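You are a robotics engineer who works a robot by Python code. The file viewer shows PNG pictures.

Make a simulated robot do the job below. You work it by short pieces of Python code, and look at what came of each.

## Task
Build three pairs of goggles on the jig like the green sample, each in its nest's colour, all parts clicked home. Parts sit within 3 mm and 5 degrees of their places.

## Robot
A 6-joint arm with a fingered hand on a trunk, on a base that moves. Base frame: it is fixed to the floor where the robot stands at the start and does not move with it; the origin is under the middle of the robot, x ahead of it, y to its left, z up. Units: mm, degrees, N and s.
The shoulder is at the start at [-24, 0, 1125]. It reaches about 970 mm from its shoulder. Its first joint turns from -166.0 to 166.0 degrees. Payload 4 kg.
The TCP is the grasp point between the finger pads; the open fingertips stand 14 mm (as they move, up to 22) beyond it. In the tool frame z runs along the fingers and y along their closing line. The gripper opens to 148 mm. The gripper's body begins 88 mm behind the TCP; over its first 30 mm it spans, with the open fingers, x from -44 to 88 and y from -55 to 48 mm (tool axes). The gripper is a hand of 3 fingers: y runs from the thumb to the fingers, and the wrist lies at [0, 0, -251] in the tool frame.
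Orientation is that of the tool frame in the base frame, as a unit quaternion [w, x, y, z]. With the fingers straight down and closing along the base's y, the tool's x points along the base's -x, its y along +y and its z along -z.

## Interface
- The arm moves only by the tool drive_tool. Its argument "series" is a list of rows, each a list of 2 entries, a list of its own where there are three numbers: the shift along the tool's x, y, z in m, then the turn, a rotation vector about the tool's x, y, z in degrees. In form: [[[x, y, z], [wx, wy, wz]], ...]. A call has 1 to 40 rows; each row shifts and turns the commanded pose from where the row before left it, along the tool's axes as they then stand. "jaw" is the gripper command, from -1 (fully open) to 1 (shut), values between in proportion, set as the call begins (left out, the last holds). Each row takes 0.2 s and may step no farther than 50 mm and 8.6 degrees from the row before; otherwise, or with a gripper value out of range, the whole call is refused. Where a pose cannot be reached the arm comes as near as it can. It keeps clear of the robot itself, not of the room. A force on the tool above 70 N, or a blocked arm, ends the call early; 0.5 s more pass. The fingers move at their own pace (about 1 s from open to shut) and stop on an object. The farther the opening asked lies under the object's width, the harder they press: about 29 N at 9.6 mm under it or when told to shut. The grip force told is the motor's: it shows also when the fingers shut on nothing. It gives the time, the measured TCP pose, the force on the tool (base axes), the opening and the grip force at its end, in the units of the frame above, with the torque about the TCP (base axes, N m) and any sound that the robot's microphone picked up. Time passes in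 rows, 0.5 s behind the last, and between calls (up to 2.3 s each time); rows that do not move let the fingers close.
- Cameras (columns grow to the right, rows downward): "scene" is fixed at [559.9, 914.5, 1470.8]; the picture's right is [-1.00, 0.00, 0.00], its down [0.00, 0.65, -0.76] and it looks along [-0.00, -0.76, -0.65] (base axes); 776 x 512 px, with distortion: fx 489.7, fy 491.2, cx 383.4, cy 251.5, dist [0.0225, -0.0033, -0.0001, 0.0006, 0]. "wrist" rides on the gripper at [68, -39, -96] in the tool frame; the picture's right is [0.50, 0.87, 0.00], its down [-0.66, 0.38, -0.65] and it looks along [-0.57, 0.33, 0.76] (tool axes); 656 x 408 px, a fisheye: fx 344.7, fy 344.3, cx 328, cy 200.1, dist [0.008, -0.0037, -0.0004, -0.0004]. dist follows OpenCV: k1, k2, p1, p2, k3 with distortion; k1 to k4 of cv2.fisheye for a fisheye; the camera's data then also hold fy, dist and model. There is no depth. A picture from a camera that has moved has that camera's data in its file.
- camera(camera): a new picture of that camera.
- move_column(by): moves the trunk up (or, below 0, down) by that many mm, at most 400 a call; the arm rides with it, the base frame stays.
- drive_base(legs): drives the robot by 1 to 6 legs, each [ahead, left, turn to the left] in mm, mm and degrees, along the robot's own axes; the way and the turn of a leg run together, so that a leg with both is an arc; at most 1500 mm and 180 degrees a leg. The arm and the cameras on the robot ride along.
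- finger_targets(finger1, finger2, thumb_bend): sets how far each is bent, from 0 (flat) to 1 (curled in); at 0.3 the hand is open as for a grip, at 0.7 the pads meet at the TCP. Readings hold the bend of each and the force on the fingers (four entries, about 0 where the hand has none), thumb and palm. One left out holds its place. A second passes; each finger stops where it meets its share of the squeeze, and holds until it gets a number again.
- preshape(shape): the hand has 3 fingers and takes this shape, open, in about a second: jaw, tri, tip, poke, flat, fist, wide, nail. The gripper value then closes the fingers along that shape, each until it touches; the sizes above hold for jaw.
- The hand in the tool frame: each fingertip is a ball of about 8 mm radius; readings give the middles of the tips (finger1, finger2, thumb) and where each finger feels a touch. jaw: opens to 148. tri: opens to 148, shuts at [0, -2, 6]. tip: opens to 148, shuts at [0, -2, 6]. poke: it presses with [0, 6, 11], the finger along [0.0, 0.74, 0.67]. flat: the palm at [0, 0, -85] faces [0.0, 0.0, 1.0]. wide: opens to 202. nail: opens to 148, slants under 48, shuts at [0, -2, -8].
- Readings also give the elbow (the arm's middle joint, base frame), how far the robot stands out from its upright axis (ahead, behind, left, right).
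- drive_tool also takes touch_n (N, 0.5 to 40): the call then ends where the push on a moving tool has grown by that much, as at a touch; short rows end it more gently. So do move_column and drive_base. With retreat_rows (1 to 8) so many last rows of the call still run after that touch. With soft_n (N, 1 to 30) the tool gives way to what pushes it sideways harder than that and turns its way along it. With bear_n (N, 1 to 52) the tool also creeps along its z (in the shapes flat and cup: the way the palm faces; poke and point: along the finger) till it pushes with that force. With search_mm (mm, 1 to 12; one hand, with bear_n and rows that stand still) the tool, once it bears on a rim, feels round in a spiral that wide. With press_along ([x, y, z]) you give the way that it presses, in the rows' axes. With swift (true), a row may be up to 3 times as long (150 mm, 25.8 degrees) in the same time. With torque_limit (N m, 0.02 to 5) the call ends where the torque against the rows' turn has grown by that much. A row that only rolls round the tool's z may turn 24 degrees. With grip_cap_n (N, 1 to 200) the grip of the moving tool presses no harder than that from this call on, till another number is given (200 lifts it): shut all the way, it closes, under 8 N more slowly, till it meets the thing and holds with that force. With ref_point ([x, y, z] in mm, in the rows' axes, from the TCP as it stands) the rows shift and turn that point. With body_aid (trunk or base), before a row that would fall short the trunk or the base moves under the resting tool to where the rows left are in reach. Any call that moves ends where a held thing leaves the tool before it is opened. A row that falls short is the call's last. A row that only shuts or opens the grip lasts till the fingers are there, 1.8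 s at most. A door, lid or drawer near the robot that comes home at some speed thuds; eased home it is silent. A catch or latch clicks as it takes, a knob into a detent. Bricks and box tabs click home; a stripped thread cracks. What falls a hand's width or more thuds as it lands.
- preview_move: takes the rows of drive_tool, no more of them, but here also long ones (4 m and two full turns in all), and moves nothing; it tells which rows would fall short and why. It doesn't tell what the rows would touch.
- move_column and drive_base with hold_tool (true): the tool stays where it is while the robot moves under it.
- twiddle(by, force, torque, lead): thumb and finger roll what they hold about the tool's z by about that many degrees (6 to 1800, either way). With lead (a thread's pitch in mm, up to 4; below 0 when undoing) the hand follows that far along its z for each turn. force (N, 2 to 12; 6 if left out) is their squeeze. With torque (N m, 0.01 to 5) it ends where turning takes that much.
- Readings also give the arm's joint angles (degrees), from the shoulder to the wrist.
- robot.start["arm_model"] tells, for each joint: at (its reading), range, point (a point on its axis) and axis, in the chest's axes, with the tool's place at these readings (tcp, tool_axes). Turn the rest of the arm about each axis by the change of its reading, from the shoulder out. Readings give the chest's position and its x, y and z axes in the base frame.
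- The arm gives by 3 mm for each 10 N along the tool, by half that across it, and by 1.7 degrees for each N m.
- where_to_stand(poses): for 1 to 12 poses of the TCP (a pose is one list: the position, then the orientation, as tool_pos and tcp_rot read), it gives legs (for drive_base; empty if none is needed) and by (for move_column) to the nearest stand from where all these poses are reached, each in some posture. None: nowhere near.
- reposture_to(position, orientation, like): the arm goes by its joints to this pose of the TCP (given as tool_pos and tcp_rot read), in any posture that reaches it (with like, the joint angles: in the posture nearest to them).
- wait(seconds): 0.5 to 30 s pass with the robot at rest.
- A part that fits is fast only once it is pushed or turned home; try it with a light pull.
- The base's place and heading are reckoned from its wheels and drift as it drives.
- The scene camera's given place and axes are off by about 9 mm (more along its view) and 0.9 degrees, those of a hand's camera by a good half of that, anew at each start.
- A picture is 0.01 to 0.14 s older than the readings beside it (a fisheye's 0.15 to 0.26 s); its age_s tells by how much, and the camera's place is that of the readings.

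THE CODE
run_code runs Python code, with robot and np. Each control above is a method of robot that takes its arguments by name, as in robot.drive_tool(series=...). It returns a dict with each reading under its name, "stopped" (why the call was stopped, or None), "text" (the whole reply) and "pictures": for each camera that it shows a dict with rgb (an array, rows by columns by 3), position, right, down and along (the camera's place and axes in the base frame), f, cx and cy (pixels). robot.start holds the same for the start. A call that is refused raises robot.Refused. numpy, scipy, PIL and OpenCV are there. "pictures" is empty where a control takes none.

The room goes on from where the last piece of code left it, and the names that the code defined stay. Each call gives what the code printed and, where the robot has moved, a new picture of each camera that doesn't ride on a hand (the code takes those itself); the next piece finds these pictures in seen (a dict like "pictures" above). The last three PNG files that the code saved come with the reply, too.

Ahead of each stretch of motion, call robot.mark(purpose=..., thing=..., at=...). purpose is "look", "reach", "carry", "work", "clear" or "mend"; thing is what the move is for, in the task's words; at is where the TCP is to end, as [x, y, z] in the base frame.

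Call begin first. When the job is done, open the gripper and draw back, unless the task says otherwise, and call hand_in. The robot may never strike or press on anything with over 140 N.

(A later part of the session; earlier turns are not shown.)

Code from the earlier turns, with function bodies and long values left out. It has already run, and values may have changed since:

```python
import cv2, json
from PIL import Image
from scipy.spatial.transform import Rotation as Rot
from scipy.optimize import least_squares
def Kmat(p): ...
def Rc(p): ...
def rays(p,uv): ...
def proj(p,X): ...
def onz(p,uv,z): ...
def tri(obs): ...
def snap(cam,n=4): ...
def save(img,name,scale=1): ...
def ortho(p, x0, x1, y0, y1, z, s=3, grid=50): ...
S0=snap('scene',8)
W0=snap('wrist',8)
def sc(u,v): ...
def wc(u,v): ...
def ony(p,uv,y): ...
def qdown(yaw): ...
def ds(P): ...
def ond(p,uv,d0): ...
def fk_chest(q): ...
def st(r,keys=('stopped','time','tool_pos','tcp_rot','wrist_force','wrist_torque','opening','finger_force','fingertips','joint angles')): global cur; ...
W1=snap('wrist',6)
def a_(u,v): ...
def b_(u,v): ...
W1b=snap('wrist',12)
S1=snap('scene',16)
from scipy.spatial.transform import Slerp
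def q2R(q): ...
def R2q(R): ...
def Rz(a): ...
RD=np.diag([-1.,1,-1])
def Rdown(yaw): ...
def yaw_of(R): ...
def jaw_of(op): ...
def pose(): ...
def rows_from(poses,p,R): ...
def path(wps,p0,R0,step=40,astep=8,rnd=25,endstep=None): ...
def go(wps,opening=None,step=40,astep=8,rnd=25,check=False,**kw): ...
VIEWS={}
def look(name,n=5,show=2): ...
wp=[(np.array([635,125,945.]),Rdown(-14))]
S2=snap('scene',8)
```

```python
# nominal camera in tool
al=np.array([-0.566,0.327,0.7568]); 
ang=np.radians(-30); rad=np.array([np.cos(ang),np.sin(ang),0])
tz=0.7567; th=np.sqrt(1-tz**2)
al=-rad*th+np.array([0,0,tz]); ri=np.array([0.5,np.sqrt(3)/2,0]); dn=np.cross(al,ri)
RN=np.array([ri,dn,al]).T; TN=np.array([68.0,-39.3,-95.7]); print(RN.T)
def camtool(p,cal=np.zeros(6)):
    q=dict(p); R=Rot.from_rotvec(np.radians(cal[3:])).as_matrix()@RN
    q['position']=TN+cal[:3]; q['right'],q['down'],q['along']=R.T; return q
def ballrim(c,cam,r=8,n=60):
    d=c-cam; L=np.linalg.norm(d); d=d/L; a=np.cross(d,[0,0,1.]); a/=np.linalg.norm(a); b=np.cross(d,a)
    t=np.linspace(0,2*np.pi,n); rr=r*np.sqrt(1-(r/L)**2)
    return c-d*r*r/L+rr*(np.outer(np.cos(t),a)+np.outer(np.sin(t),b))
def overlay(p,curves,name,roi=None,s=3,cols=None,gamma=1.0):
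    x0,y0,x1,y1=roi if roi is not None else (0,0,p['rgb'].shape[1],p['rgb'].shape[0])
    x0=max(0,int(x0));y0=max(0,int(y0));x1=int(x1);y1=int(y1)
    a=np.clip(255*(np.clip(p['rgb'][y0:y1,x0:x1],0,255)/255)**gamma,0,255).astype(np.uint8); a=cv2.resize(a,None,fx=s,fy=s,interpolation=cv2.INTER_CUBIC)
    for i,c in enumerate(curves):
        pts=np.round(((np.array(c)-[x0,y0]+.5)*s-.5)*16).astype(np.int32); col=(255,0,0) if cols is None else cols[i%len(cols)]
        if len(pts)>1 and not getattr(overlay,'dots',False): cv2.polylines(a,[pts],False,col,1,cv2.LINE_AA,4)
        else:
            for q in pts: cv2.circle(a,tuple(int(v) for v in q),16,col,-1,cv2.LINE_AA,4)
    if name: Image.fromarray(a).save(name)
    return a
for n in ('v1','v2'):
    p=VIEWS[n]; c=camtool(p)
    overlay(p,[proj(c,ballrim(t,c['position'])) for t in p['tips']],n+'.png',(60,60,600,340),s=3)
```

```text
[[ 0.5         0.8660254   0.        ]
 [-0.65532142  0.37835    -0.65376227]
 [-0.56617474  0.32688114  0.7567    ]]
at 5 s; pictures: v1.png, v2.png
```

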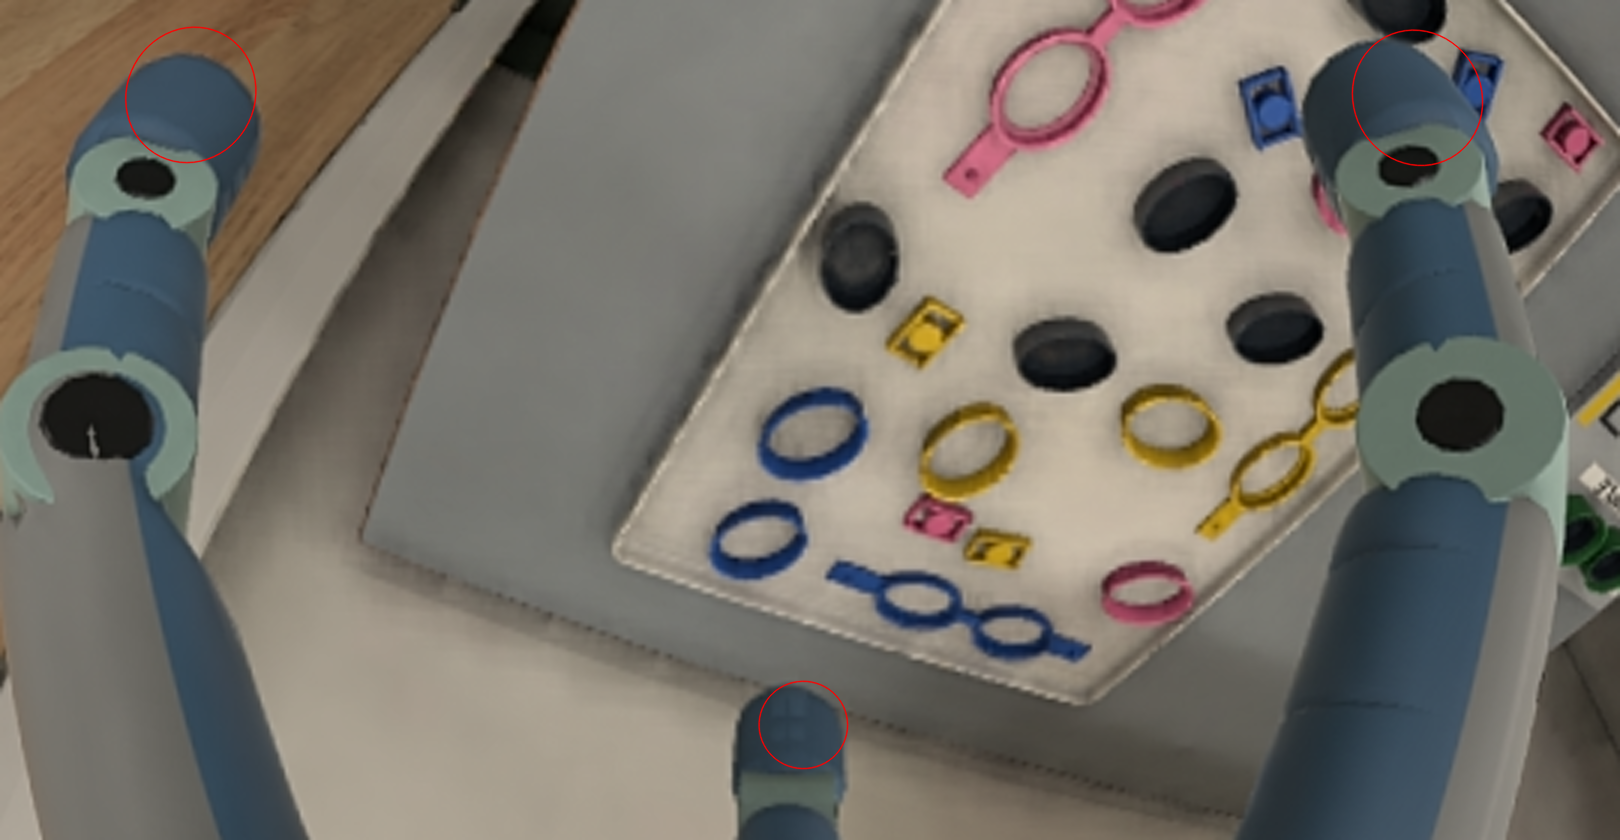

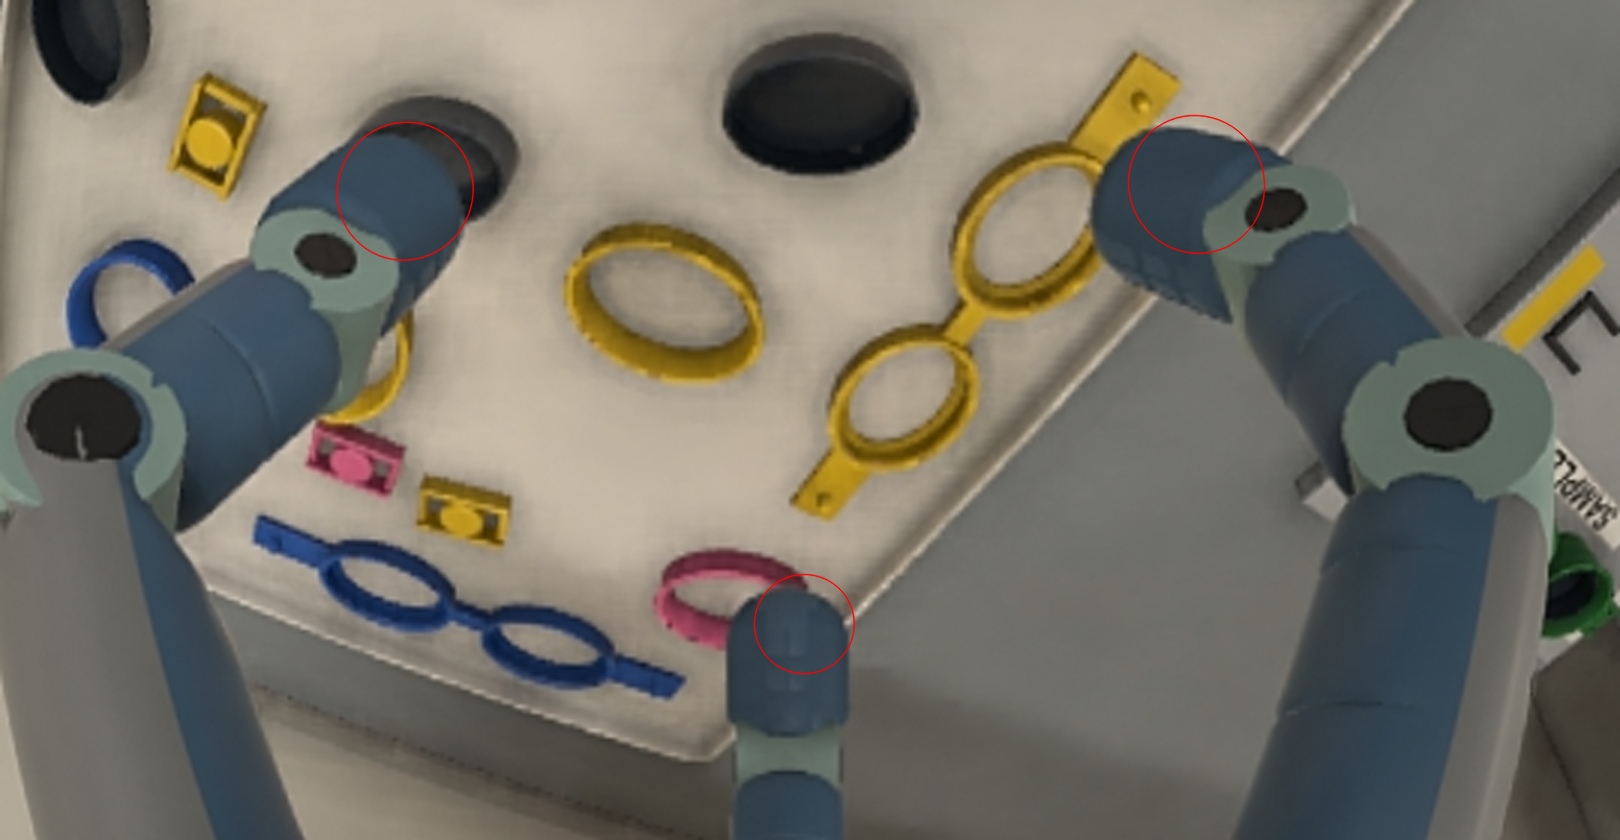

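```python
src=r'''
from scipy.ndimage import map_coordinates
from scipy.optimize import minimize
def ell(a,b,z,n=48,cx=0,e=2.0):
    t=np.linspace(0,2*np.pi,n,endpoint=False); c,s=np.cos(t),np.sin(t)
    return np.c_[cx+a*np.sign(c)*abs(c)**(2/e),b*np.sign(s)*abs(s)**(2/e),np.full(n,z)]
def rect(x0,x1,y0,y1,z,nx=6,ny=4):
    xs=np.linspace(x0,x1,nx+1); ys=np.linspace(y0,y1,ny+1)
    P=[(x,y0) for x in xs[:-1]]+[(x1,y) for y in ys[:-1]]+[(x,y1) for x in xs[:0:-1]]+[(x0,y) for y in ys[:0:-1]]
    return np.c_[np.array(P),np.full(len(P),z)]
def box(x0,x1,y0,y1,z0,z1,nx=6,ny=4): return ([rect(x0,x1,y0,y1,z0,nx,ny),rect(x0,x1,y0,y1,z1,nx,ny)],'cap')
def solids(t,D):
    if t=='lens': return [([ell(D['a0'],D['b0'],0,e=D['e']),ell(D['a1'],D['b1'],D['h'],e=D['e'])],'cap')]
    if t=='ring':
        e=D['e']
        return [([ell(D['a0'],D['b0'],0,e=e),ell(D['a1'],D['b1'],D['h']-D['lip'],e=e),ell(D['a1']-D['w1']/2,D['b1']-D['w1']/2,D['h'],e=e),ell(D['a1']-D['w1'],D['b1']-D['w1'],D['h']-D['lip'],e=e),ell(D['a0']-D['w0'],D['b0']-D['w0'],0,e=e)],'loop')]
    if t=='frame':
        S=[];e=D['e']
        for s in (1,-1):
            c=s*D['c'];a,b,h=D['a'],D['b'],D['h']
            S.append(([ell(a,b,0,cx=c,e=e),ell(a,b,h,cx=c,e=e),ell(a-D['w'],b-D['w'],h,cx=c,e=e),ell(a-D['w'],b-D['w'],D['hl'],cx=c,e=e),ell(a-D['wl'],b-D['wl'],D['hl'],cx=c,e=e),ell(a-D['wl'],b-D['wl'],0,cx=c,e=e)],'loop'))
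            x0,x1=sorted([s*(D['c']+a-2.5),s*D['L']]); S.append(box(x0,x1,-D['tw'],D['tw'],0,D['th'],10,6))
        S.append(box(-(D['c']-D['a']+1),D['c']-D['a']+1,-D['bw'],D['bw'],0,D['bh'],4,2))
        return S
    if t=='clip':
        l,w,h=D['l'],D['w'],D['h']
        return [box(-l,l,-w,w,0,h,10,6),([ell(D['r'],D['r'],0,24),ell(D['r'],D['r'],D['hk'],24)],'cap')]
    if t=='label': return [([rect(-D['l'],D['l'],-D['w'],D['w'],0,10,4)],'cap')]
    if t=='U':
        l,w,k,h=D['l'],D['w'],D['k'],D['h']
        return [box(-l,k,w,w+k,0,h,8,1),box(-l,k,-w-k,-w,0,h,8,1),box(0,k,-w-k,w+k,0,h,1,8)]
DIM={'lens':dict(a0=23,b0=17,a1=23,b1=17,h=14,e=2.0),
     'ring':dict(a0=26,b0=20,a1=28,b1=22,h=12,lip=1.0,w0=2.5,w1=2.0,e=2.0),
     'frame':dict(c=32,a=26.5,b=20.5,h=6.5,w=3,wl=5,hl=1.5,L=88,tw=8,th=3,bw=4,bh=4,e=2.0),
     'clip':dict(l=15,w=10,h=6,r=6.5,hk=10),
     'label':dict(l=22,w=7),'U':dict(l=24,w=8.7,k=3,h=4)}
def oT(o):
    R=Rz(o['yaw'])
    if 'rx' in o: R=Rot.from_rotvec(np.radians([o['rx'],o['ry'],0])).as_matrix()@R
    return R,np.array([o['x'],o['y'],o['z']])
def render(p,SS,roi,k=4):
    x0,y0,x1,y1=roi; M=np.zeros(((y1-y0)*k,(x1-x0)*k),np.uint8)
    for cs,mode in SS:
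        U=[np.round(((proj(p,c)-[x0,y0]+.5)*k-.5)*16).astype(np.int32) for c in cs]
        pairs=list(zip(U[:-1],U[1:]))+([(U[-1],U[0])] if mode=='loop' else [])
        for A,B in pairs:
            Q=np.stack([A,np.roll(A,-1,0),np.roll(B,-1,0),B],1)
            for q in Q: cv2.fillConvexPoly(M,q,1,8,4)
        if mode=='cap':
            cv2.fillPoly(M,[U[0]],1,8,4); cv2.fillPoly(M,[U[-1]],1,8,4)
    return M
def world(o,D=None):
    R,t=oT(o); return [([c@R.T+t for c in cs],m) for cs,m in solids(o['t'],(D or DIM)[o['t']])]
def classify(c):
    c=np.asarray(c,np.float32); h=cv2.cvtColor((np.clip(c,0,255)/255).reshape(-1,1,3),cv2.COLOR_RGB2HSV).reshape(c.shape)
    H,S,V=h[...,0],h[...,1],h[...,2]
    return {'yellow':(H>35)&(H<62)&(S>.55),'pink':((H>320)|(H<2))&(S>.35)&(V>.2),'blue':(H>208)&(H<235)&(S>.58),
            'dark':(V<.33)&((S<.42)|(V<.13)),'green':(H>95)&(H<150)&(S>.45),
            'bg':(V>.3)&(((S<.27)&(H>15)&(H<65))|(S<.11)),'finger':((H>195)&(H<222)&(S>.25)&(S<.6)&(V>.15))|((H>100)&(H<185)&(S>.1)&(S<.35)&(V>.3))}
def roi_of(p,SS,m=8):
    U=np.concatenate([proj(p,c) for cs,_ in SS for c in cs]); Hh,Ww=p['rgb'].shape[:2]
    x0,y0=np.floor(U.min(0)-m).astype(int); x1,y1=np.ceil(U.max(0)+m).astype(int)
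    x0,y0,x1,y1=max(x0,0),max(y0,0),min(x1,Ww),min(y1,Hh)
    return (x0,y0,x1,y1) if x1-x0>4 and y1-y0>4 else None
def samples(o,D=None):
    SS=world(o,D); A=np.concatenate([c for cs,_ in SS for c in cs]); B=np.concatenate([np.roll(c,-1,0) for cs,_ in SS for c in cs])
    return A,B
def measure(p,o,rng=3.0,outs=('bg',),minc=22):
    SS=world(o); roi=roi_of(p,SS)
    if roi is None: return None
    k=4; M=render(p,SS,roi,k); A,B=samples(o); ua,ub=proj(p,A),proj(p,B); u=proj(p,(A+B)/2)
    T=ub-ua; Ln=np.linalg.norm(T,axis=1); T/=Ln[:,None]+1e-9; N=np.c_[T[:,1],-T[:,0]]
    def m(x): 
        x=(x-roi[:2]+.5)*k-.5; return map_coordinates(M,[x[:,1],x[:,0]],order=0,cval=1)
    mp=np.maximum.reduce([m(u+N*s) for s in (.55,1.2,2.2)]); mm=np.maximum.reduce([m(u-N*s) for s in (.55,1.2,2.2)])
    sg=np.where((mp==0)&(m(u-N*.6)==1),1,np.where((mm==0)&(m(u+N*.6)==1),-1,0))
    Hh,Ww=p['rgb'].shape[:2]
    idx=np.where((sg!=0)&(u[:,0]>5)&(u[:,1]>5)&(u[:,0]<Ww-6)&(u[:,1]<Hh-6))[0]
    if len(idx)==0: return None
    N=N[idx]*sg[idx,None]; u=u[idx]; T=T[idx]
    ts=np.arange(-rng-2.5,rng+2.51,.25); X=u[:,None]+N[:,None]*ts[None,:,None]
    prof=0
    for s in (-.5,0,.5):
        Y=X+T[:,None]*s
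        prof=prof+np.stack([map_coordinates(p['rgb'][...,c],[Y[...,1],Y[...,0]],order=1,mode='nearest') for c in range(3)],-1)/3
    cl=classify(prof); ins=cl[o['col']]; out=np.any([cl[c] for c in outs],0)
    res=[]
    for i in range(len(idx)):
        pr=prof[i]; g=np.linalg.norm(pr[4:]-pr[:-4],axis=1); g=np.r_[0,0,g,0,0]
        best=None
        for j in range(10,len(ts)-10):
            if g[j]>=g[j-1] and g[j]>=g[j+1] and g[j]>minc*.6 and ins[i,j-6:j-3].any() and out[i,j+7:j+10].all():
                sc=g[j]*np.exp(-(ts[j]/(rng*1.2))**2)
                if best is None or sc>best[0]: best=(sc,j)
        if best is None: continue
        j=best[1]; ci=pr[j-6:j-3].mean(0); co=pr[j+4:j+7].mean(0); d=co-ci
        if np.linalg.norm(d)<minc: continue
        a=np.clip((pr[j-4:j+5]-ci)@d/(d@d),0,1); t=ts[j+4]+.125-a.sum()*.25
        res.append((idx[i],*(u[i]+N[i]*t),*N[i]))
    return np.array(res) if res else None
def resid(p,o,m,D=None):
    A,B=samples(o,D); i=m[:,0].astype(int); u=proj(p,(A[i]+B[i])/2); return ((u-m[:,1:3])*m[:,3:5]).sum(1)
def coarse(ps,o,yaws=None,span=1):
    data=[]
    for p in ps:
        roi=roi_of(p,world(o),14)
        if roi is None: continue
        cl=classify(p['rgb'][roi[1]:roi[3],roi[0]:roi[2]]); data.append((p,roi,cl[o['col']].astype(np.float32)-cl['bg']))
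    def f(x):
        q=dict(o,x=x[0],y=x[1],yaw=x[2]); SS=world(q)
        return -sum((cv2.resize(render(p,SS,roi,2).astype(np.float32),(roi[2]-roi[0],roi[3]-roi[1]),interpolation=cv2.INTER_AREA)*w).sum() for p,roi,w in data)
    best=None
    for y in (yaws if yaws is not None else [o['yaw']]):
        x0=np.array([o['x'],o['y'],y]); r=minimize(f,x0,method='Nelder-Mead',options=dict(initial_simplex=x0+np.r_[np.zeros((1,3)),np.diag([3,3,10.])*span],xatol=.3,fatol=1,maxfev=90))
        if best is None or r.fun<best.fun: best=r
    o['x'],o['y'],o['yaw']=map(float,best.x); return best.fun
CAL=np.zeros(6)
def toolpose_cam(p):
    R=Rc(p)@RN.T; return p['position']-R@TN,R
def cam(p,cal=None,dv=None):
    """calibrated wrist camera for picture p"""
    cal=CAL if cal is None else cal; dv=p.get('dv',np.zeros(6)) if dv is None else dv
    t,R=toolpose_cam(p); t=t+dv[:3]; R=Rot.from_rotvec(np.radians(dv[3:])).as_matrix()@R
    q=dict(p); q['position']=t+R@(TN+cal[:3]); q['right'],q['down'],q['along']=(R@Rot.from_rotvec(np.radians(cal[3:])).as_matrix()@RN).T
    return q
SCAL=np.zeros(6)
def scam(p,sc=None):
    sc=SCAL if sc is None else sc; q=dict(p); q['position']=p['position']+sc[:3]
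    q['right'],q['down'],q['along']=(Rot.from_rotvec(np.radians(sc[3:])).as_matrix()@Rc(p)).T; return q
def drawobjs(p,objs,name,roi=None,s=3,gamma=1.0):
    cs=[]
    for o in objs:
        for c_,m in world(o):
            for c in c_: cs.append(proj(p,np.r_[c,c[:1]]))
    return overlay(p,cs,name,roi,s,gamma=gamma)
'''
exec(src)
ZT=803.
OB={}
def add(n,t,col,x,y,yaw,z=ZT): OB[n]=dict(t=t,col=col,x=x,y=y,z=z,yaw=yaw)
for n,x,y,a in [('L1',487,103,85),('L2',556,220,-50),('L3',604,54,-30),('L4',651,129,-70),('L5',691,33,-70),('L6',665,-70,10)]: add(n,'lens','dark',x,y,a)
for n,c,x,y,a in [('Ry1','yellow',720,106,60),('Ry2','yellow',758,10,-10),('Rp1','pink',571,138,-70),('Rp2','pink',840,150,-80),('Rb1','blue',765,-66,-35),('Rb2','blue',843,-75,-30)]: add(n,'ring',c,x,y,a)
for n,c,x,y,a in [('Fy','yellow',704,186,-12),('Fp','pink',542,-5,-22),('Fb','blue',881,54,77)]: add(n,'frame',c,x,y,a)
for n,c,x,y,a in [('Cy1','yellow',696,-31,-20),('Cy2','yellow',823,51,90),('Cp1','pink',808,12,80),('Cp2','pink',509,234,80),('Cb1','blue',552,74,35),('Cb2','blue',508,165,10)]: add(n,'clip',c,x,y,a)
import time
t0=time.time()
for n,o in OB.items():
    coarse([cam(VIEWS['v1']),S1] if n in('L2','Rp1','Cb2','Fy') else [cam(VIEWS['v1'])],o)
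print(time.time()-t0)
for n,o in OB.items(): print(n,np.round([o['x'],o['y'],o['yaw']],1))
drawobjs(cam(VIEWS['v1']),OB.values(),'a.png',(250,0,620,310),4)
drawobjs(cam(VIEWS['v2']),OB.values(),'b.png',(50,0,560,320),3)
drawobjs(S1,OB.values(),'c.png',(180,160,460,310),5);
```

```text
3.2464561462402344
L1 [488.9 106.1  77.3]
L2 [559.2 220.9 -54.1]
L3 [604.   56.1 -32.2]
L4 [652.1 130.4 -77.8]
L5 [692.3  36.2 -81.4]
L6 [664.6 -69.5  15. ]
Ry1 [719.9 105.8  75.3]
Ry2 [758.3  12.  -14.7]
Rp1 [571.2 137.7 -79.8]
Rp2 [839.4 152.9 -90.7]
Rb1 [765.5 -63.9 -32.7]
Rb2 [843.5 -74.3 -27.9]
Fy [705.5 187.8 -14.1]
Fp [542.5  -3.4 -22.5]
Fb [883.8  56.7  75.6]
Cy1 [697.2 -29.5 -23.1]
Cy2 [824.6  52.4  86.4]
Cp1 [809.2  13.6  78.4]
Cp2 [509.7 235.4  76.9]
Cb1 [552.3  76.4  43.1]
Cb2 [510.2 165.    8.8]
at 5 s; pictures: a.png, b.png, c.png
```

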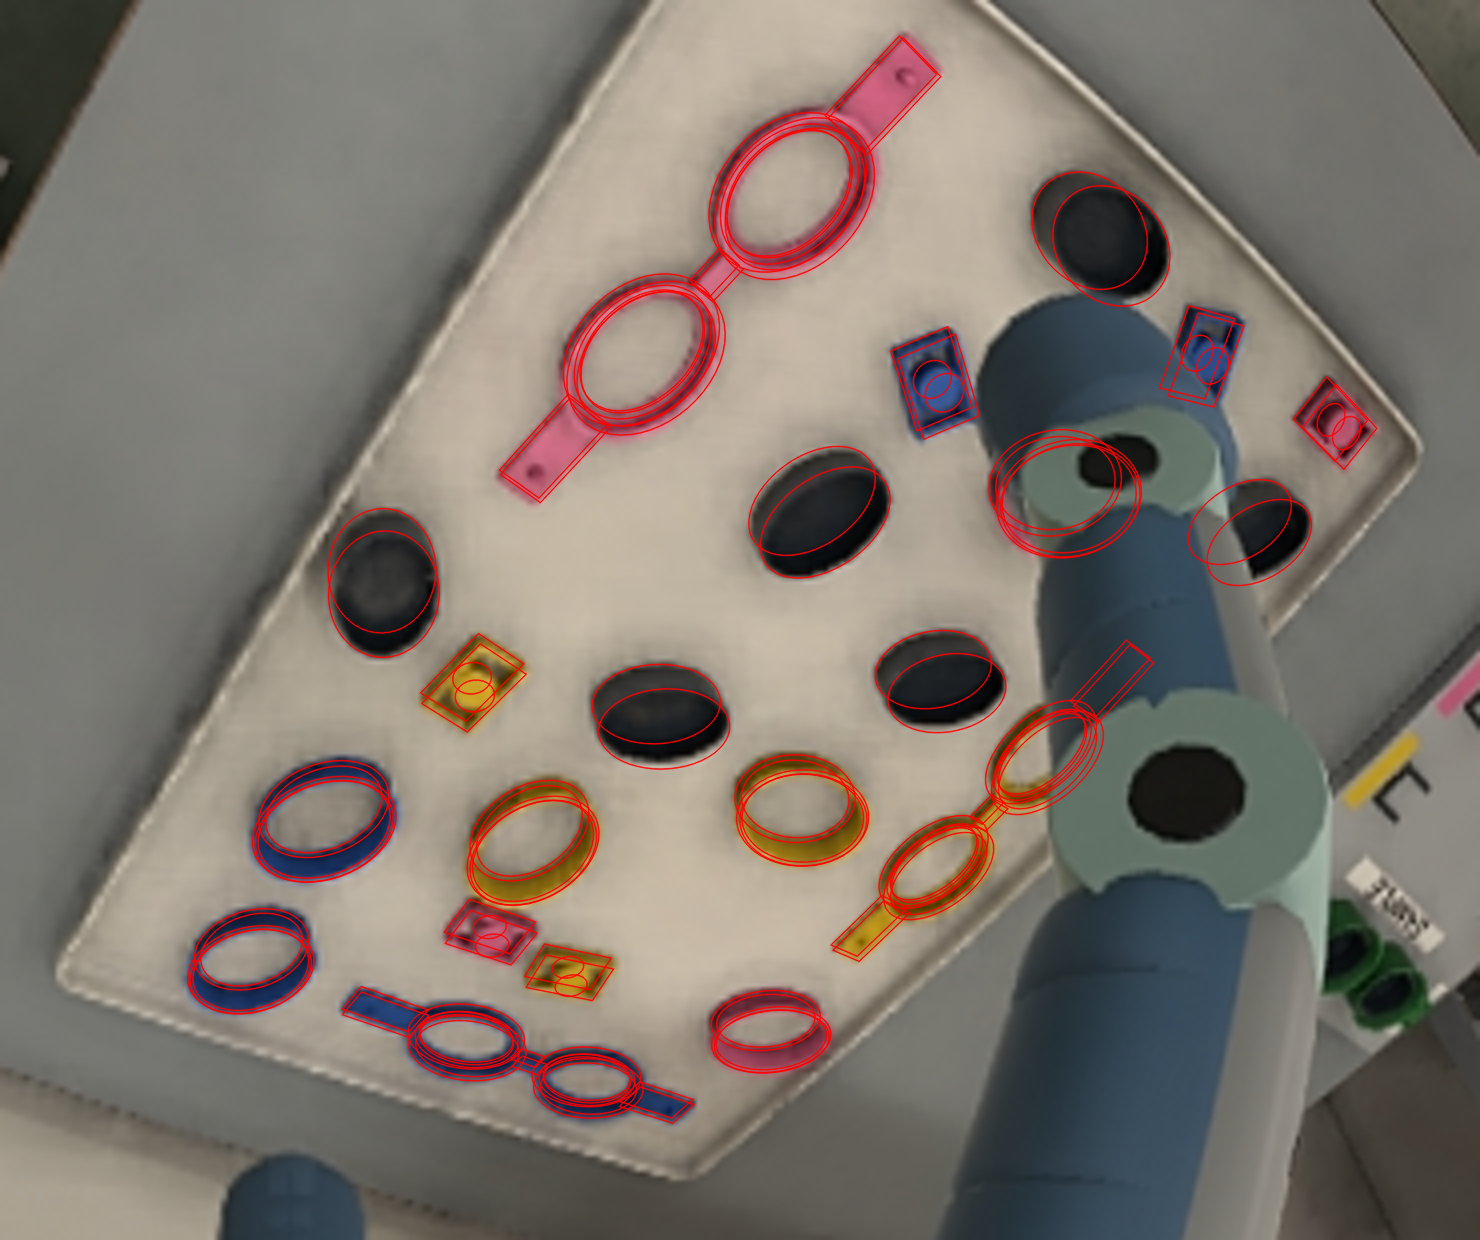

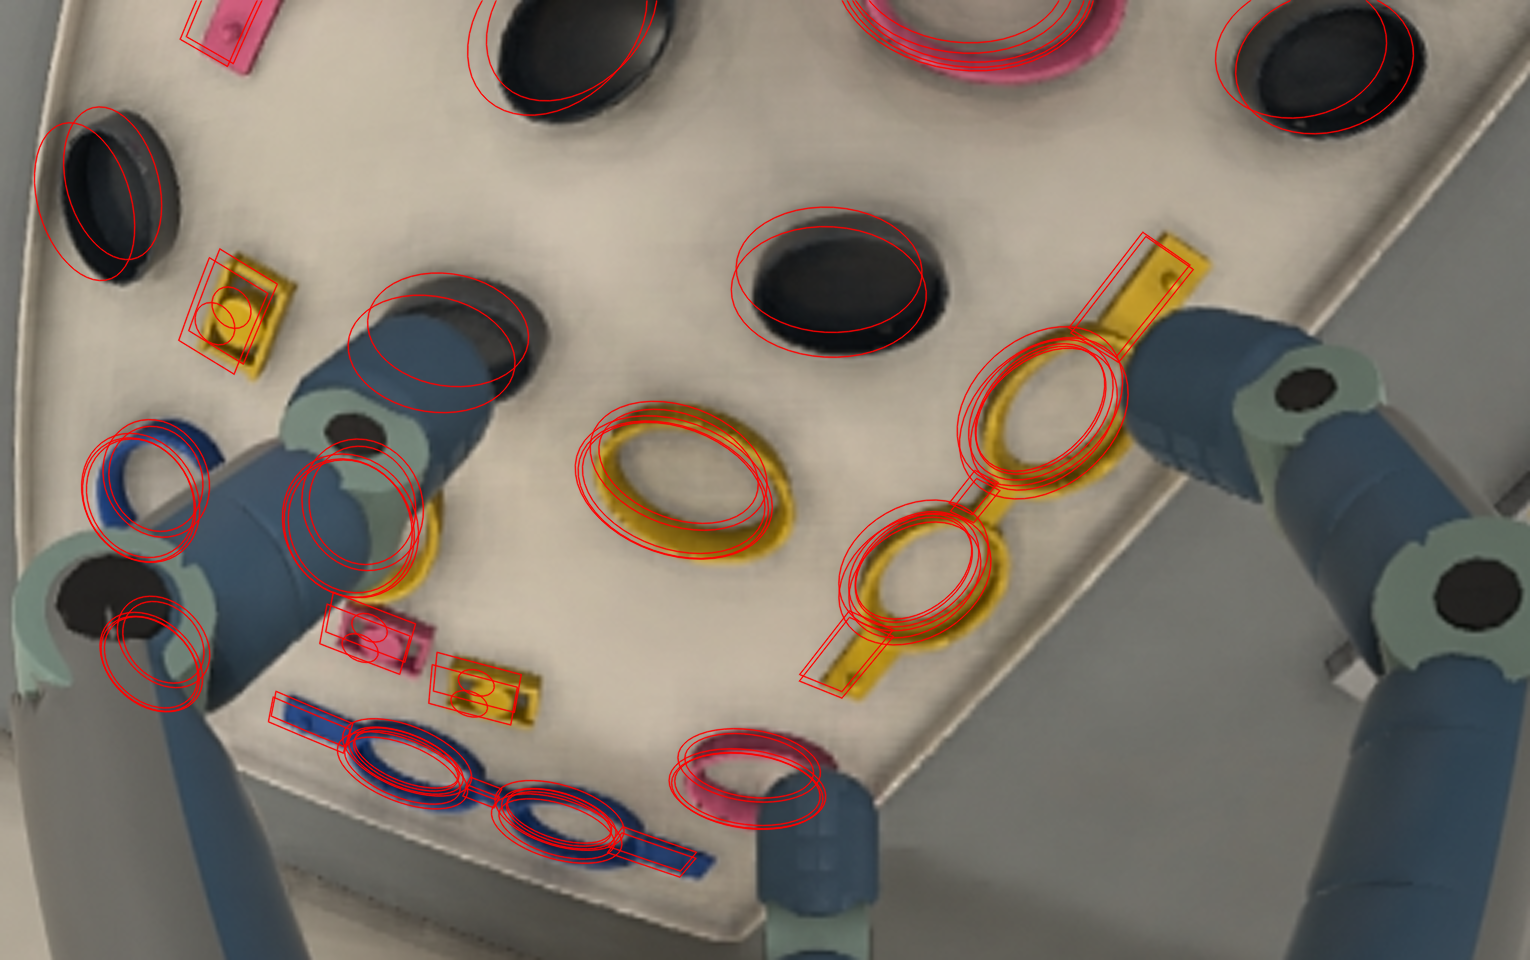

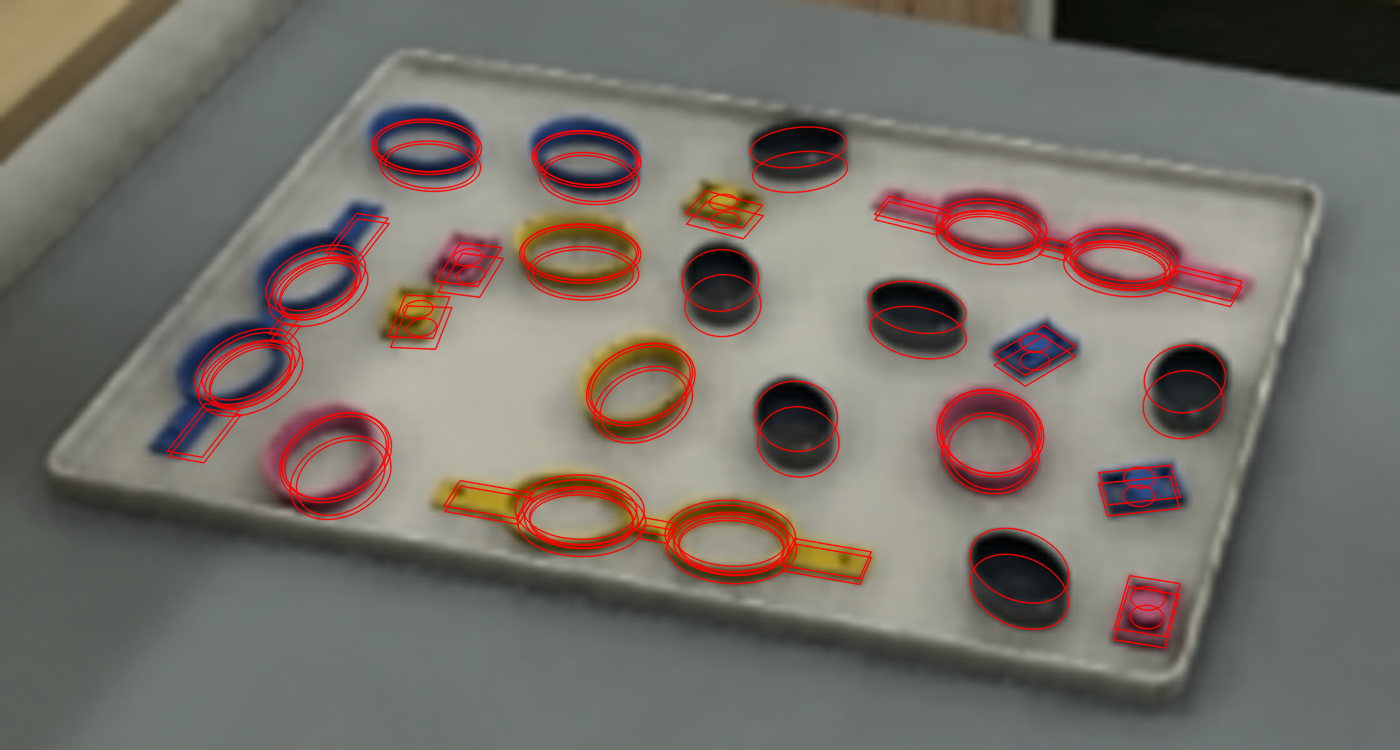

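```python
src2=r'''
Z={'tray':803.,'jig':812.}
def zsync():
    for o in OB.values():
        if 'on' in o: o['z']=Z[o['on']]+o.get('dz',0)
def view(vn): 
    p=VIEWS[vn]
    return cam(p) if p['model']=='fisheye' else scam(p)
def getp(k):
    if k[0]=='o': return OB[k[1]][k[2]]
    if k[0]=='d': return DIM[k[1]][k[2]]
    if k[0]=='z': return Z[k[1]]
    if k[0]=='c': return CAL[k[1]]
    if k[0]=='s': return SCAL[k[1]]
    if k[0]=='v': return VIEWS[k[1]].setdefault('dv',np.zeros(6))[k[2]]
def setp(k,v):
    if k[0]=='o': OB[k[1]][k[2]]=v
    elif k[0]=='d': DIM[k[1]][k[2]]=v
    elif k[0]=='z': Z[k[1]]=v
    elif k[0]=='c': CAL[k[1]]=v
    elif k[0]=='s': SCAL[k[1]]=v
    elif k[0]=='v': VIEWS[k[1]]['dv'][k[2]]=v
    if k[0]=='z' or (k[0]=='o' and k[2]=='dz'): zsync()
def deps(k,vn,on):
    fish=VIEWS[vn]['model']=='fisheye'
    return (k[0]=='o' and k[1]==on) or (k[0]=='d' and k[1]==OB[on]['t']) or (k[0]=='z' and OB[on].get('on')==k[1]) or (k[0]=='c' and fish) or (k[0]=='s' and not fish) or (k[0]=='v' and k[1]==vn)
def bres(b):
    vn,on,m=b[:3]
    if m.ndim==1: return proj(view(vn),oT(OB[on])[1]+[0,0,4])[0]-m
    return resid(view(vn),OB[on],m)
def solve(blocks,pri,it=3,sig=.35,extra=None):
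    keys=list(pri); n=len(keys)
    for _ in range(it):
        Hs=np.zeros((n,n)); g=np.zeros(n); tot=[]
        for b in blocks+(extra or []):
            if callable(b[0]): f=b[0]; ks=[i for i,k in enumerate(keys) if b[1](k)]; r=f(); w=np.ones(len(r))
            else:
                f=lambda: bres(b); r=f(); tot.append(r); s=b[3] if len(b)>3 else sig
                w=1/s**2/(1+(r/(1.5*s))**2) if b[2].ndim>1 else np.ones(2)/s**2
                ks=[i for i,k in enumerate(keys) if deps(k,b[0],b[1])]
            J=np.zeros((len(r),len(ks)))
            for j,i in enumerate(ks):
                v=getp(keys[i]); setp(keys[i],v+.01); J[:,j]=(f()-r)/.01; setp(keys[i],v)
            Hs[np.ix_(ks,ks)]+=J.T@(J*w[:,None]); g[ks]+=J.T@(r*w)
        for i,k in enumerate(keys):
            mu,s=pri[k]; Hs[i,i]+=1/s**2; g[i]+=(getp(k)-mu)/s**2
        dx=-np.linalg.solve(Hs,g)
        for k,d in zip(keys,dx): setp(k,getp(k)+d)
    tot=np.concatenate(tot); C=np.linalg.inv(Hs)
    return float(np.sqrt(np.mean(np.minimum(tot**2,2.25)))),dict(zip(keys,np.sqrt(np.diag(C))))
def opri(names,ks=('x','y','yaw'),s=10): return {('o',n,k):(OB[n][k],s) for n in names for k in ks}
def cpri(): return {('c',i):(0,3 if i<3 else .4) for i in range(6)}
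def spri(): return {('s',i):(0,10 if i<3 else .7) for i in range(6)}
def vpri(vs,sp=.5,sa=.08): return {('v',v,i):(0,sp if i<3 else sa) for v in vs for i in range(6)}
def edges(pairs,rng=3,minn=8,sig=None):
    B=[]
    for vn,on in pairs:
        m=measure(view(vn),OB[on],rng)
        if m is not None and len(m)>=minn: B.append((vn,on,m,sig or (.5 if VIEWS[vn]['model']=='fisheye' else .8)))
    return B
'''
exec(src2)
for o in OB.values(): o['on']='tray'
VIEWS['s1']=S1
blocks=[]
for vn,names in [('v1','L1 L3 L4 L5 L6 Ry1 Ry2 Rp2 Rb1 Rb2 Fp Fb Cy1 Cy2 Cp1 Cp2 Cb1'),('v2','L2 L4 L6 Ry1 Fy Fb Cy1 Cy2 Cp1'),('s1',' '.join(OB))]:
    for n in names.split():
        o=dict(OB[n]); coarse([view(vn)],o); blocks.append((vn,n,proj(view(vn),oT(o)[1]+[0,0,4])[0],.7))
pri={**opri(OB,('x','y')),**cpri(),**spri(),**vpri(['v1','v2']),('z','tray'):(803,10)}
print(solve(blocks,pri,4)[0],Z,np.round(CAL,2),np.round(SCAL,2),[np.round(VIEWS[v]['dv'],2) for v in('v1','v2')])
D0={t:dict(d) for t,d in DIM.items()}
def dpri(ts,s=1.5): return {('d',t,k):(D0[t][k],s if k!='e' else .2) for t in ts for k in D0[t]}
for rng in (3,2,2):
    B=edges([(v,n) for v in('v1','v2','s1') for n in OB],rng)
    pri={**opri(OB),**cpri(),**spri(),**vpri(['v1','v2']),('z','tray'):(803,10),**dpri(['lens','ring','frame','clip'])}
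    rms,sd=solve(B,pri,2); print(len(B),rms,Z,np.round(CAL,2),np.round(SCAL,2),[np.round(VIEWS[v]['dv'],2) for v in('v1','v2')])
for t in DIM: print(t,{k:round(v,2) for k,v in DIM[t].items()})
drawobjs(view('v1'),OB.values(),'a.png',(250,0,620,310),4)
drawobjs(view('v2'),OB.values(),'b.png',(50,0,560,320),3)
drawobjs(view('s1'),OB.values(),'c.png',(180,160,460,310),5);
```

```text
0.19392490468322413 {'tray': np.float64(798.2330635299402), 'jig': 812.0} [ 0.91 -4.03 -0.7  -0.14  0.02 -0.11] [-4.9  -2.02 -3.2   0.29  0.24  0.51] [array([-0.14,  0.16,  0.03,  0.02, -0.  ,  0.04]), array([ 0.1 , -0.26, -0.01, -0.01, -0.  , -0.03])]
56 0.3667969836461764 {'tray': np.float64(799.0740788692858), 'jig': 812.0} [ 0.87 -2.66 -0.54 -0.12 -0.15 -0.21] [-11.52  -2.82  -2.36   0.33  -0.     0.85] [array([-0.14,  0.43,  0.18,  0.06, -0.02,  0.03]), array([ 0.12, -0.49, -0.16, -0.05,  0.01, -0.02])]
57 0.3146064270956575 {'tray': np.float64(798.925245720611), 'jig': 812.0} [ 0.51 -1.8  -0.57 -0.12 -0.15 -0.22] [-11.43  -1.91  -2.66   0.32  -0.02   0.86] [array([-0.12,  0.41,  0.12,  0.06, -0.03,  0.04]), array([ 0.11, -0.45, -0.1 , -0.05,  0.02, -0.03])]
57 0.31577281231627824 {'tray': np.float64(798.9050396682762), 'jig': 812.0} [ 0.19 -1.15 -0.59 -0.11 -0.15 -0.23] [-11.37  -1.35  -2.85   0.31  -0.03   0.89] [array([-0.12,  0.42,  0.14,  0.06, -0.03,  0.04]), array([ 0.12, -0.45, -0.12, -0.05,  0.02, -0.03])]
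lens {'a0': np.float64(23.64), 'b0': np.float64(16.55), 'a1': np.float64(23.66), 'b1': np.float64(16.63), 'h': np.float64(12.78), 'e': np.float64(1.98)}
ring {'a0': np.float64(27.95), 'b0': np.float64(21.05), 'a1': np.float64(29.48), 'b1': np.float64(22.36), 'h': np.float64(12.51), 'lip': np.float64(1.5), 'w0': np.float64(3.47), 'w1': np.float64(2.85), 'e': np.float64(2.0)}
frame {'c': np.float64(34.21), 'a': np.float64(28.08), 'b': np.float64(20.93), 'h': np.float64(6.38), 'w': np.float64(3.23), 'wl': np.float64(7.37), 'hl': np.float64(-0.05), 'L': np.float64(91.71), 'tw': np.float64(8.14), 'th': np.float64(2.3), 'bw': np.float64(4.08), 'bh': np.float64(4.71), 'e': np.float64(1.98)}
clip {'l': np.float64(16.11), 'w': np.float64(10.87), 'h': np.float64(5.45), 'r': np.float64(8.72), 'hk': np.float64(8.79)}
label {'l': 22, 'w': 7}
U {'l': 24, 'w': 8.7, 'k': 3, 'h': 4}
at 5 s; pictures: a.png, b.png, c.png
```

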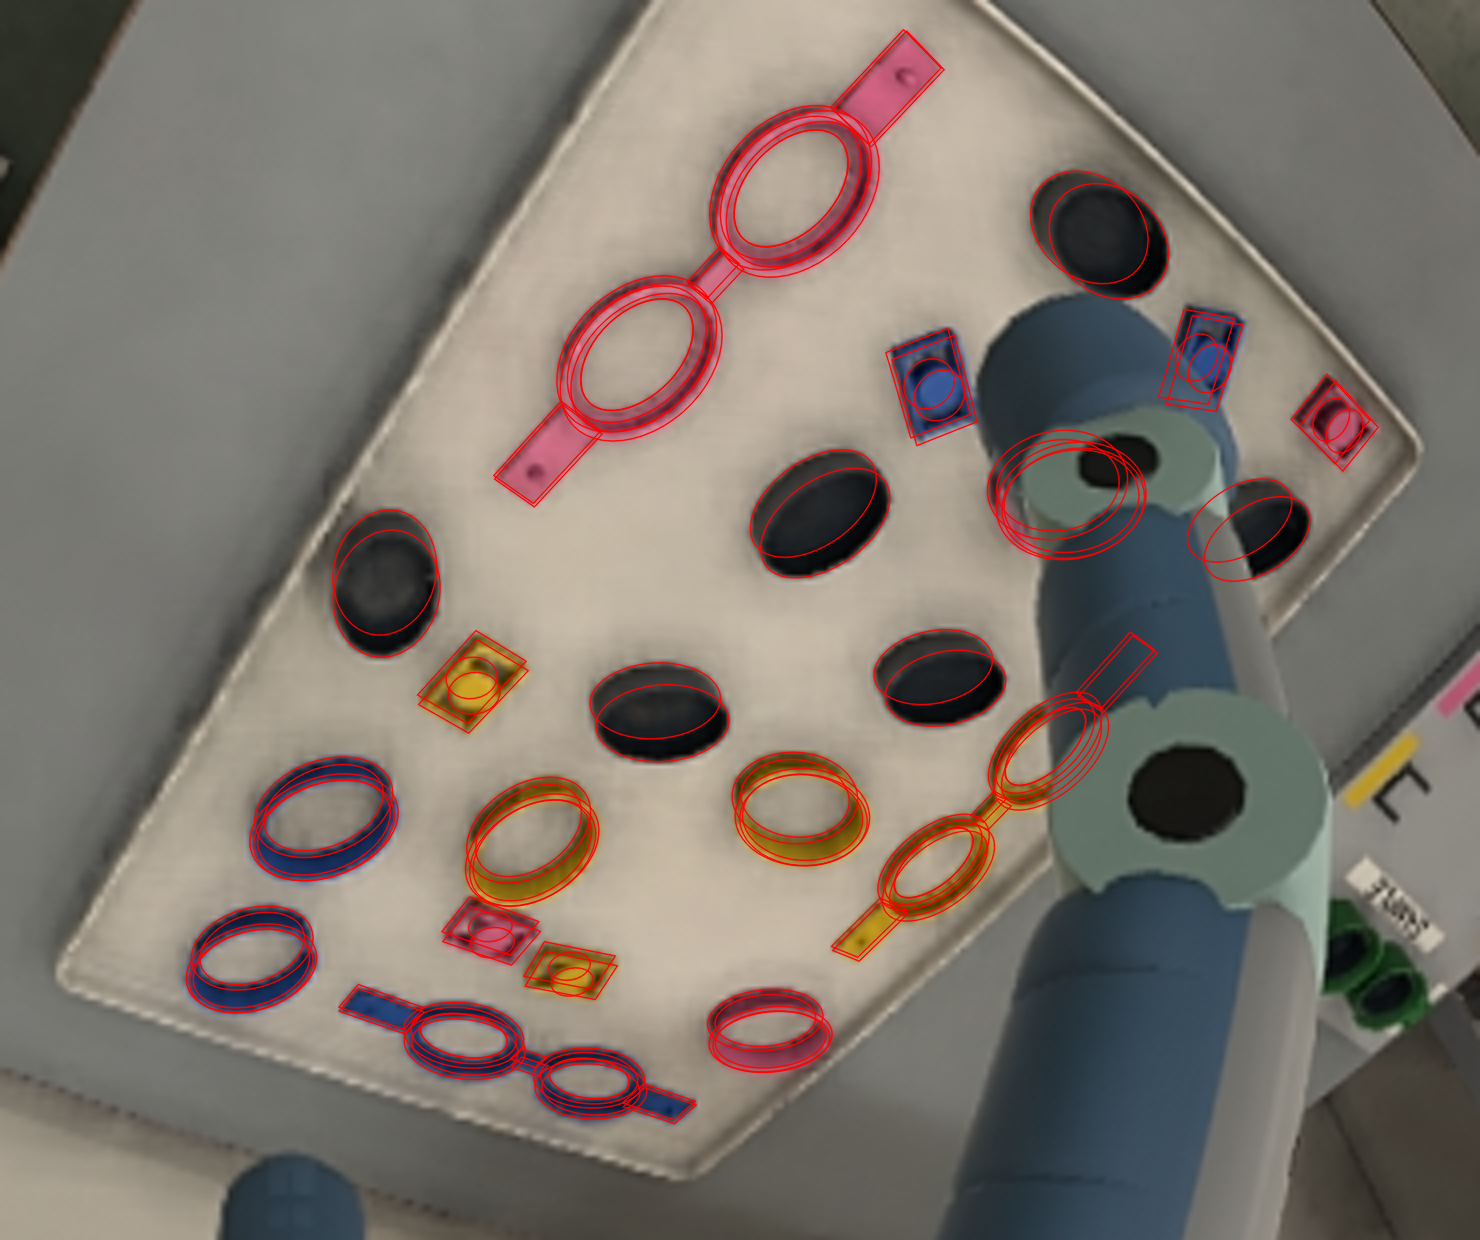

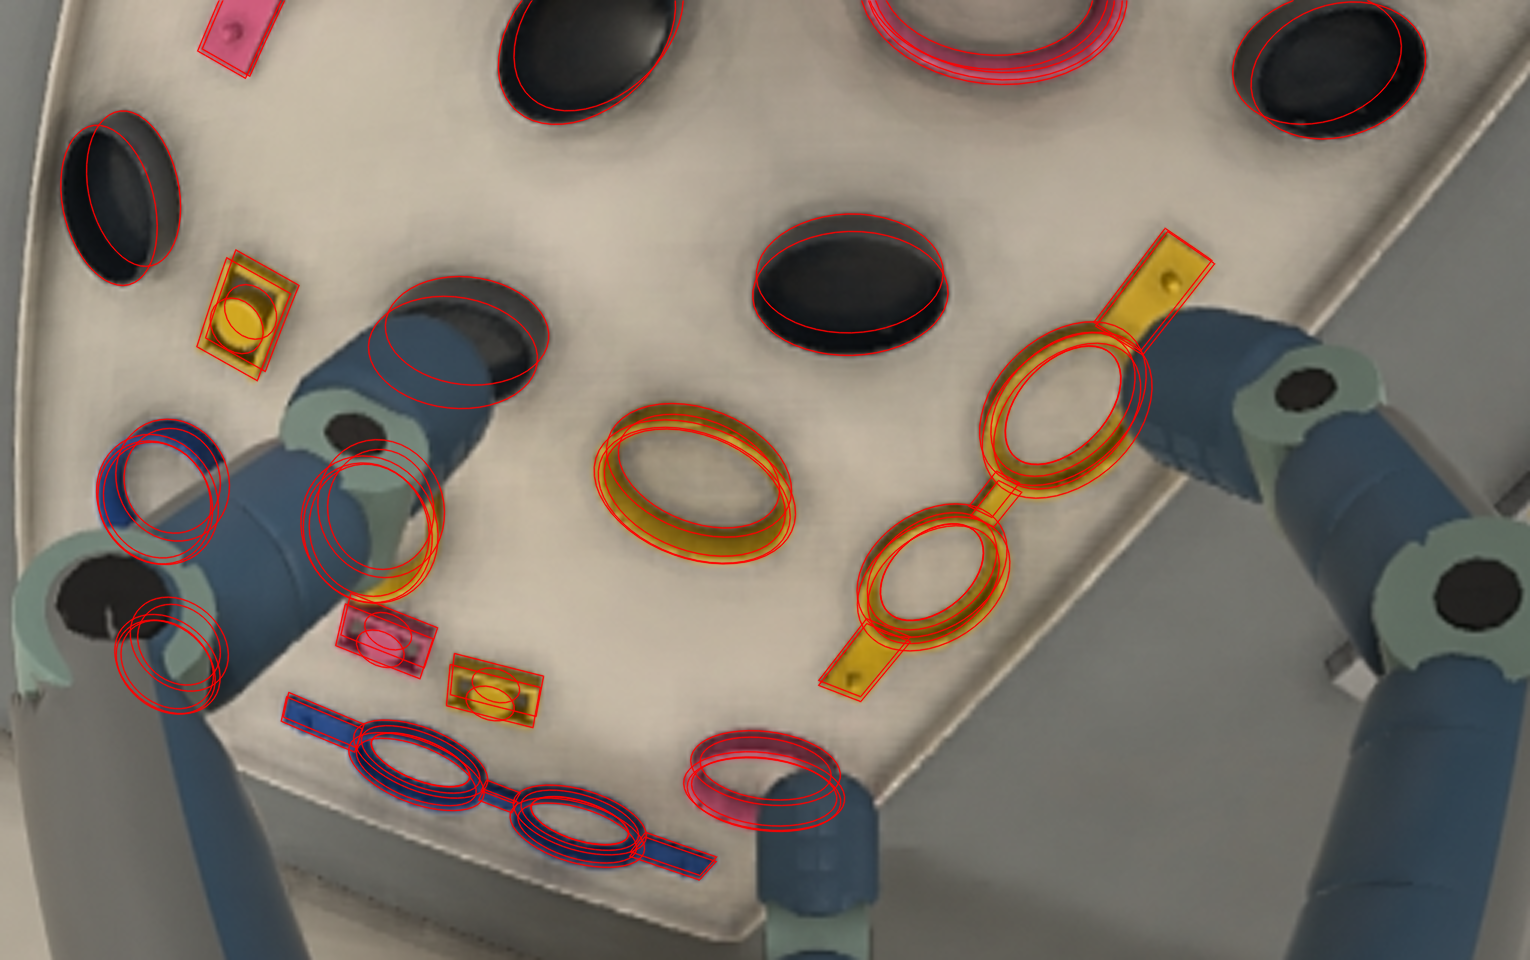

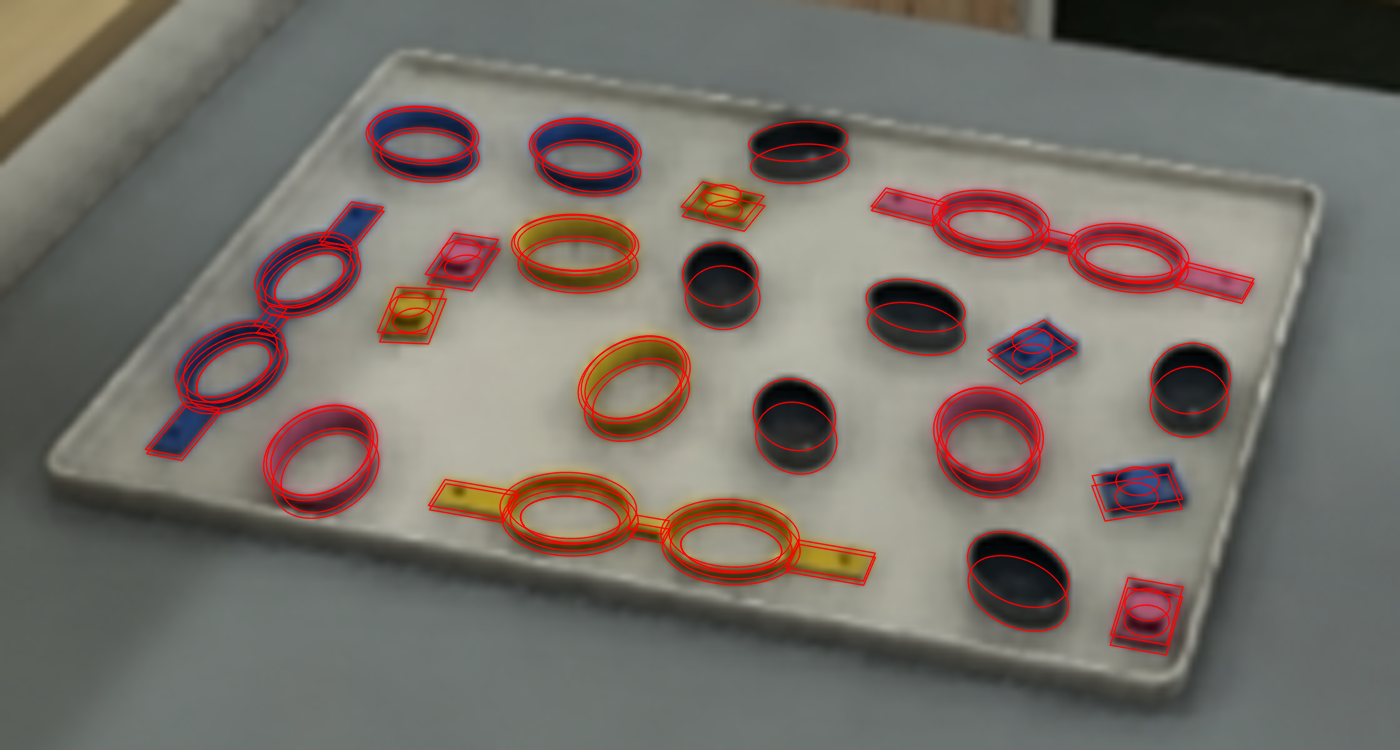

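```python
def tip_edges(p,cal,r=8.5):
    c=camtool(p,cal); out=[]
    for k,t in enumerate(p['tips']):
        u0=proj(c,t)[0]; rad=t*[1,1,0]; rad/=np.linalg.norm(rad)
        op=np.linalg.norm(t[:2]); a=np.radians(np.interp(op,[30,52,82],[60,42,-3]))
        ax=np.array([0,0,1.])*np.cos(a)-rad*np.sin(a); ud=proj(c,t+ax)[0]-u0; ud/=np.linalg.norm(ud)
        U=proj(c,ballrim(t,c['position'],r,72)[:-1]); N=U-u0; N/=np.linalg.norm(N,axis=1)[:,None]
        for u,n in zip(U,N):
            if n@ud<np.cos(np.radians(70)): continue
            ts=np.arange(-6,6.1,.25); X=u+np.outer(ts,n)
            pr=np.stack([map_coordinates(p['rgb'][...,ch],[X[:,1],X[:,0]],order=1) for ch in range(3)],1)
            g=np.linalg.norm(pr[4:]-pr[:-4],axis=1); j=np.argmax(g)+2
            if g.max()>25 and 4<j<len(ts)-5 and classify(pr[j-5:j-4])['finger'][0]: out.append((k,*X[j]))
    return np.array(out)
cal=CAL.copy(); cal[:3]=[2.3,1.7,1.]
for it in range(2):
    E={v:tip_edges(VIEWS[v],cal) for v in('v1','v2')}
    def f(x):
        c=np.r_[x[:3],CAL[3:]]; R=[]
        for j,(v,e) in enumerate(E.items()):
            p=VIEWS[v]; cc=camtool(p,c); d=rays(cc,e[:,1:]); 
            rr=np.linalg.norm(p['tips'][:,:2],axis=1).mean(); zz=p['tips'][:,2].mean()
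            T=np.array([[.866,.5,0],[-.866,.5,0],[0,-1,0]])*(rr+x[4+j])+[0,0,zz]
            t=T[e[:,0].astype(int)]-cc['position']; R.append(np.linalg.norm(np.cross(t,d),axis=1)-x[3])
        return np.r_[np.concatenate(R),x[4:6]*.5]
    r=least_squares(f,np.r_[cal[:3],8.5,0,0],loss='soft_l1',f_scale=.3); cal[:3]=r.x[:3]; print(np.round(r.x,2),np.std(r.fun),len(r.fun))
for n in ('v1','v2'):
    p=VIEWS[n]; c=camtool(p,cal)
    overlay(p,[proj(c,ballrim(t,c['position'])) for t in p['tips']],n+'.png',(60,60,600,340),s=3)
```

```text
[ 3.95  0.7   1.66  9.31 -0.3   0.51] 0.19378066044225087 20
[ 4.28  0.24  0.86  8.92 -0.37  0.55] 0.3379939192606105 22
at 5 s; pictures: v1.png, v2.png
```

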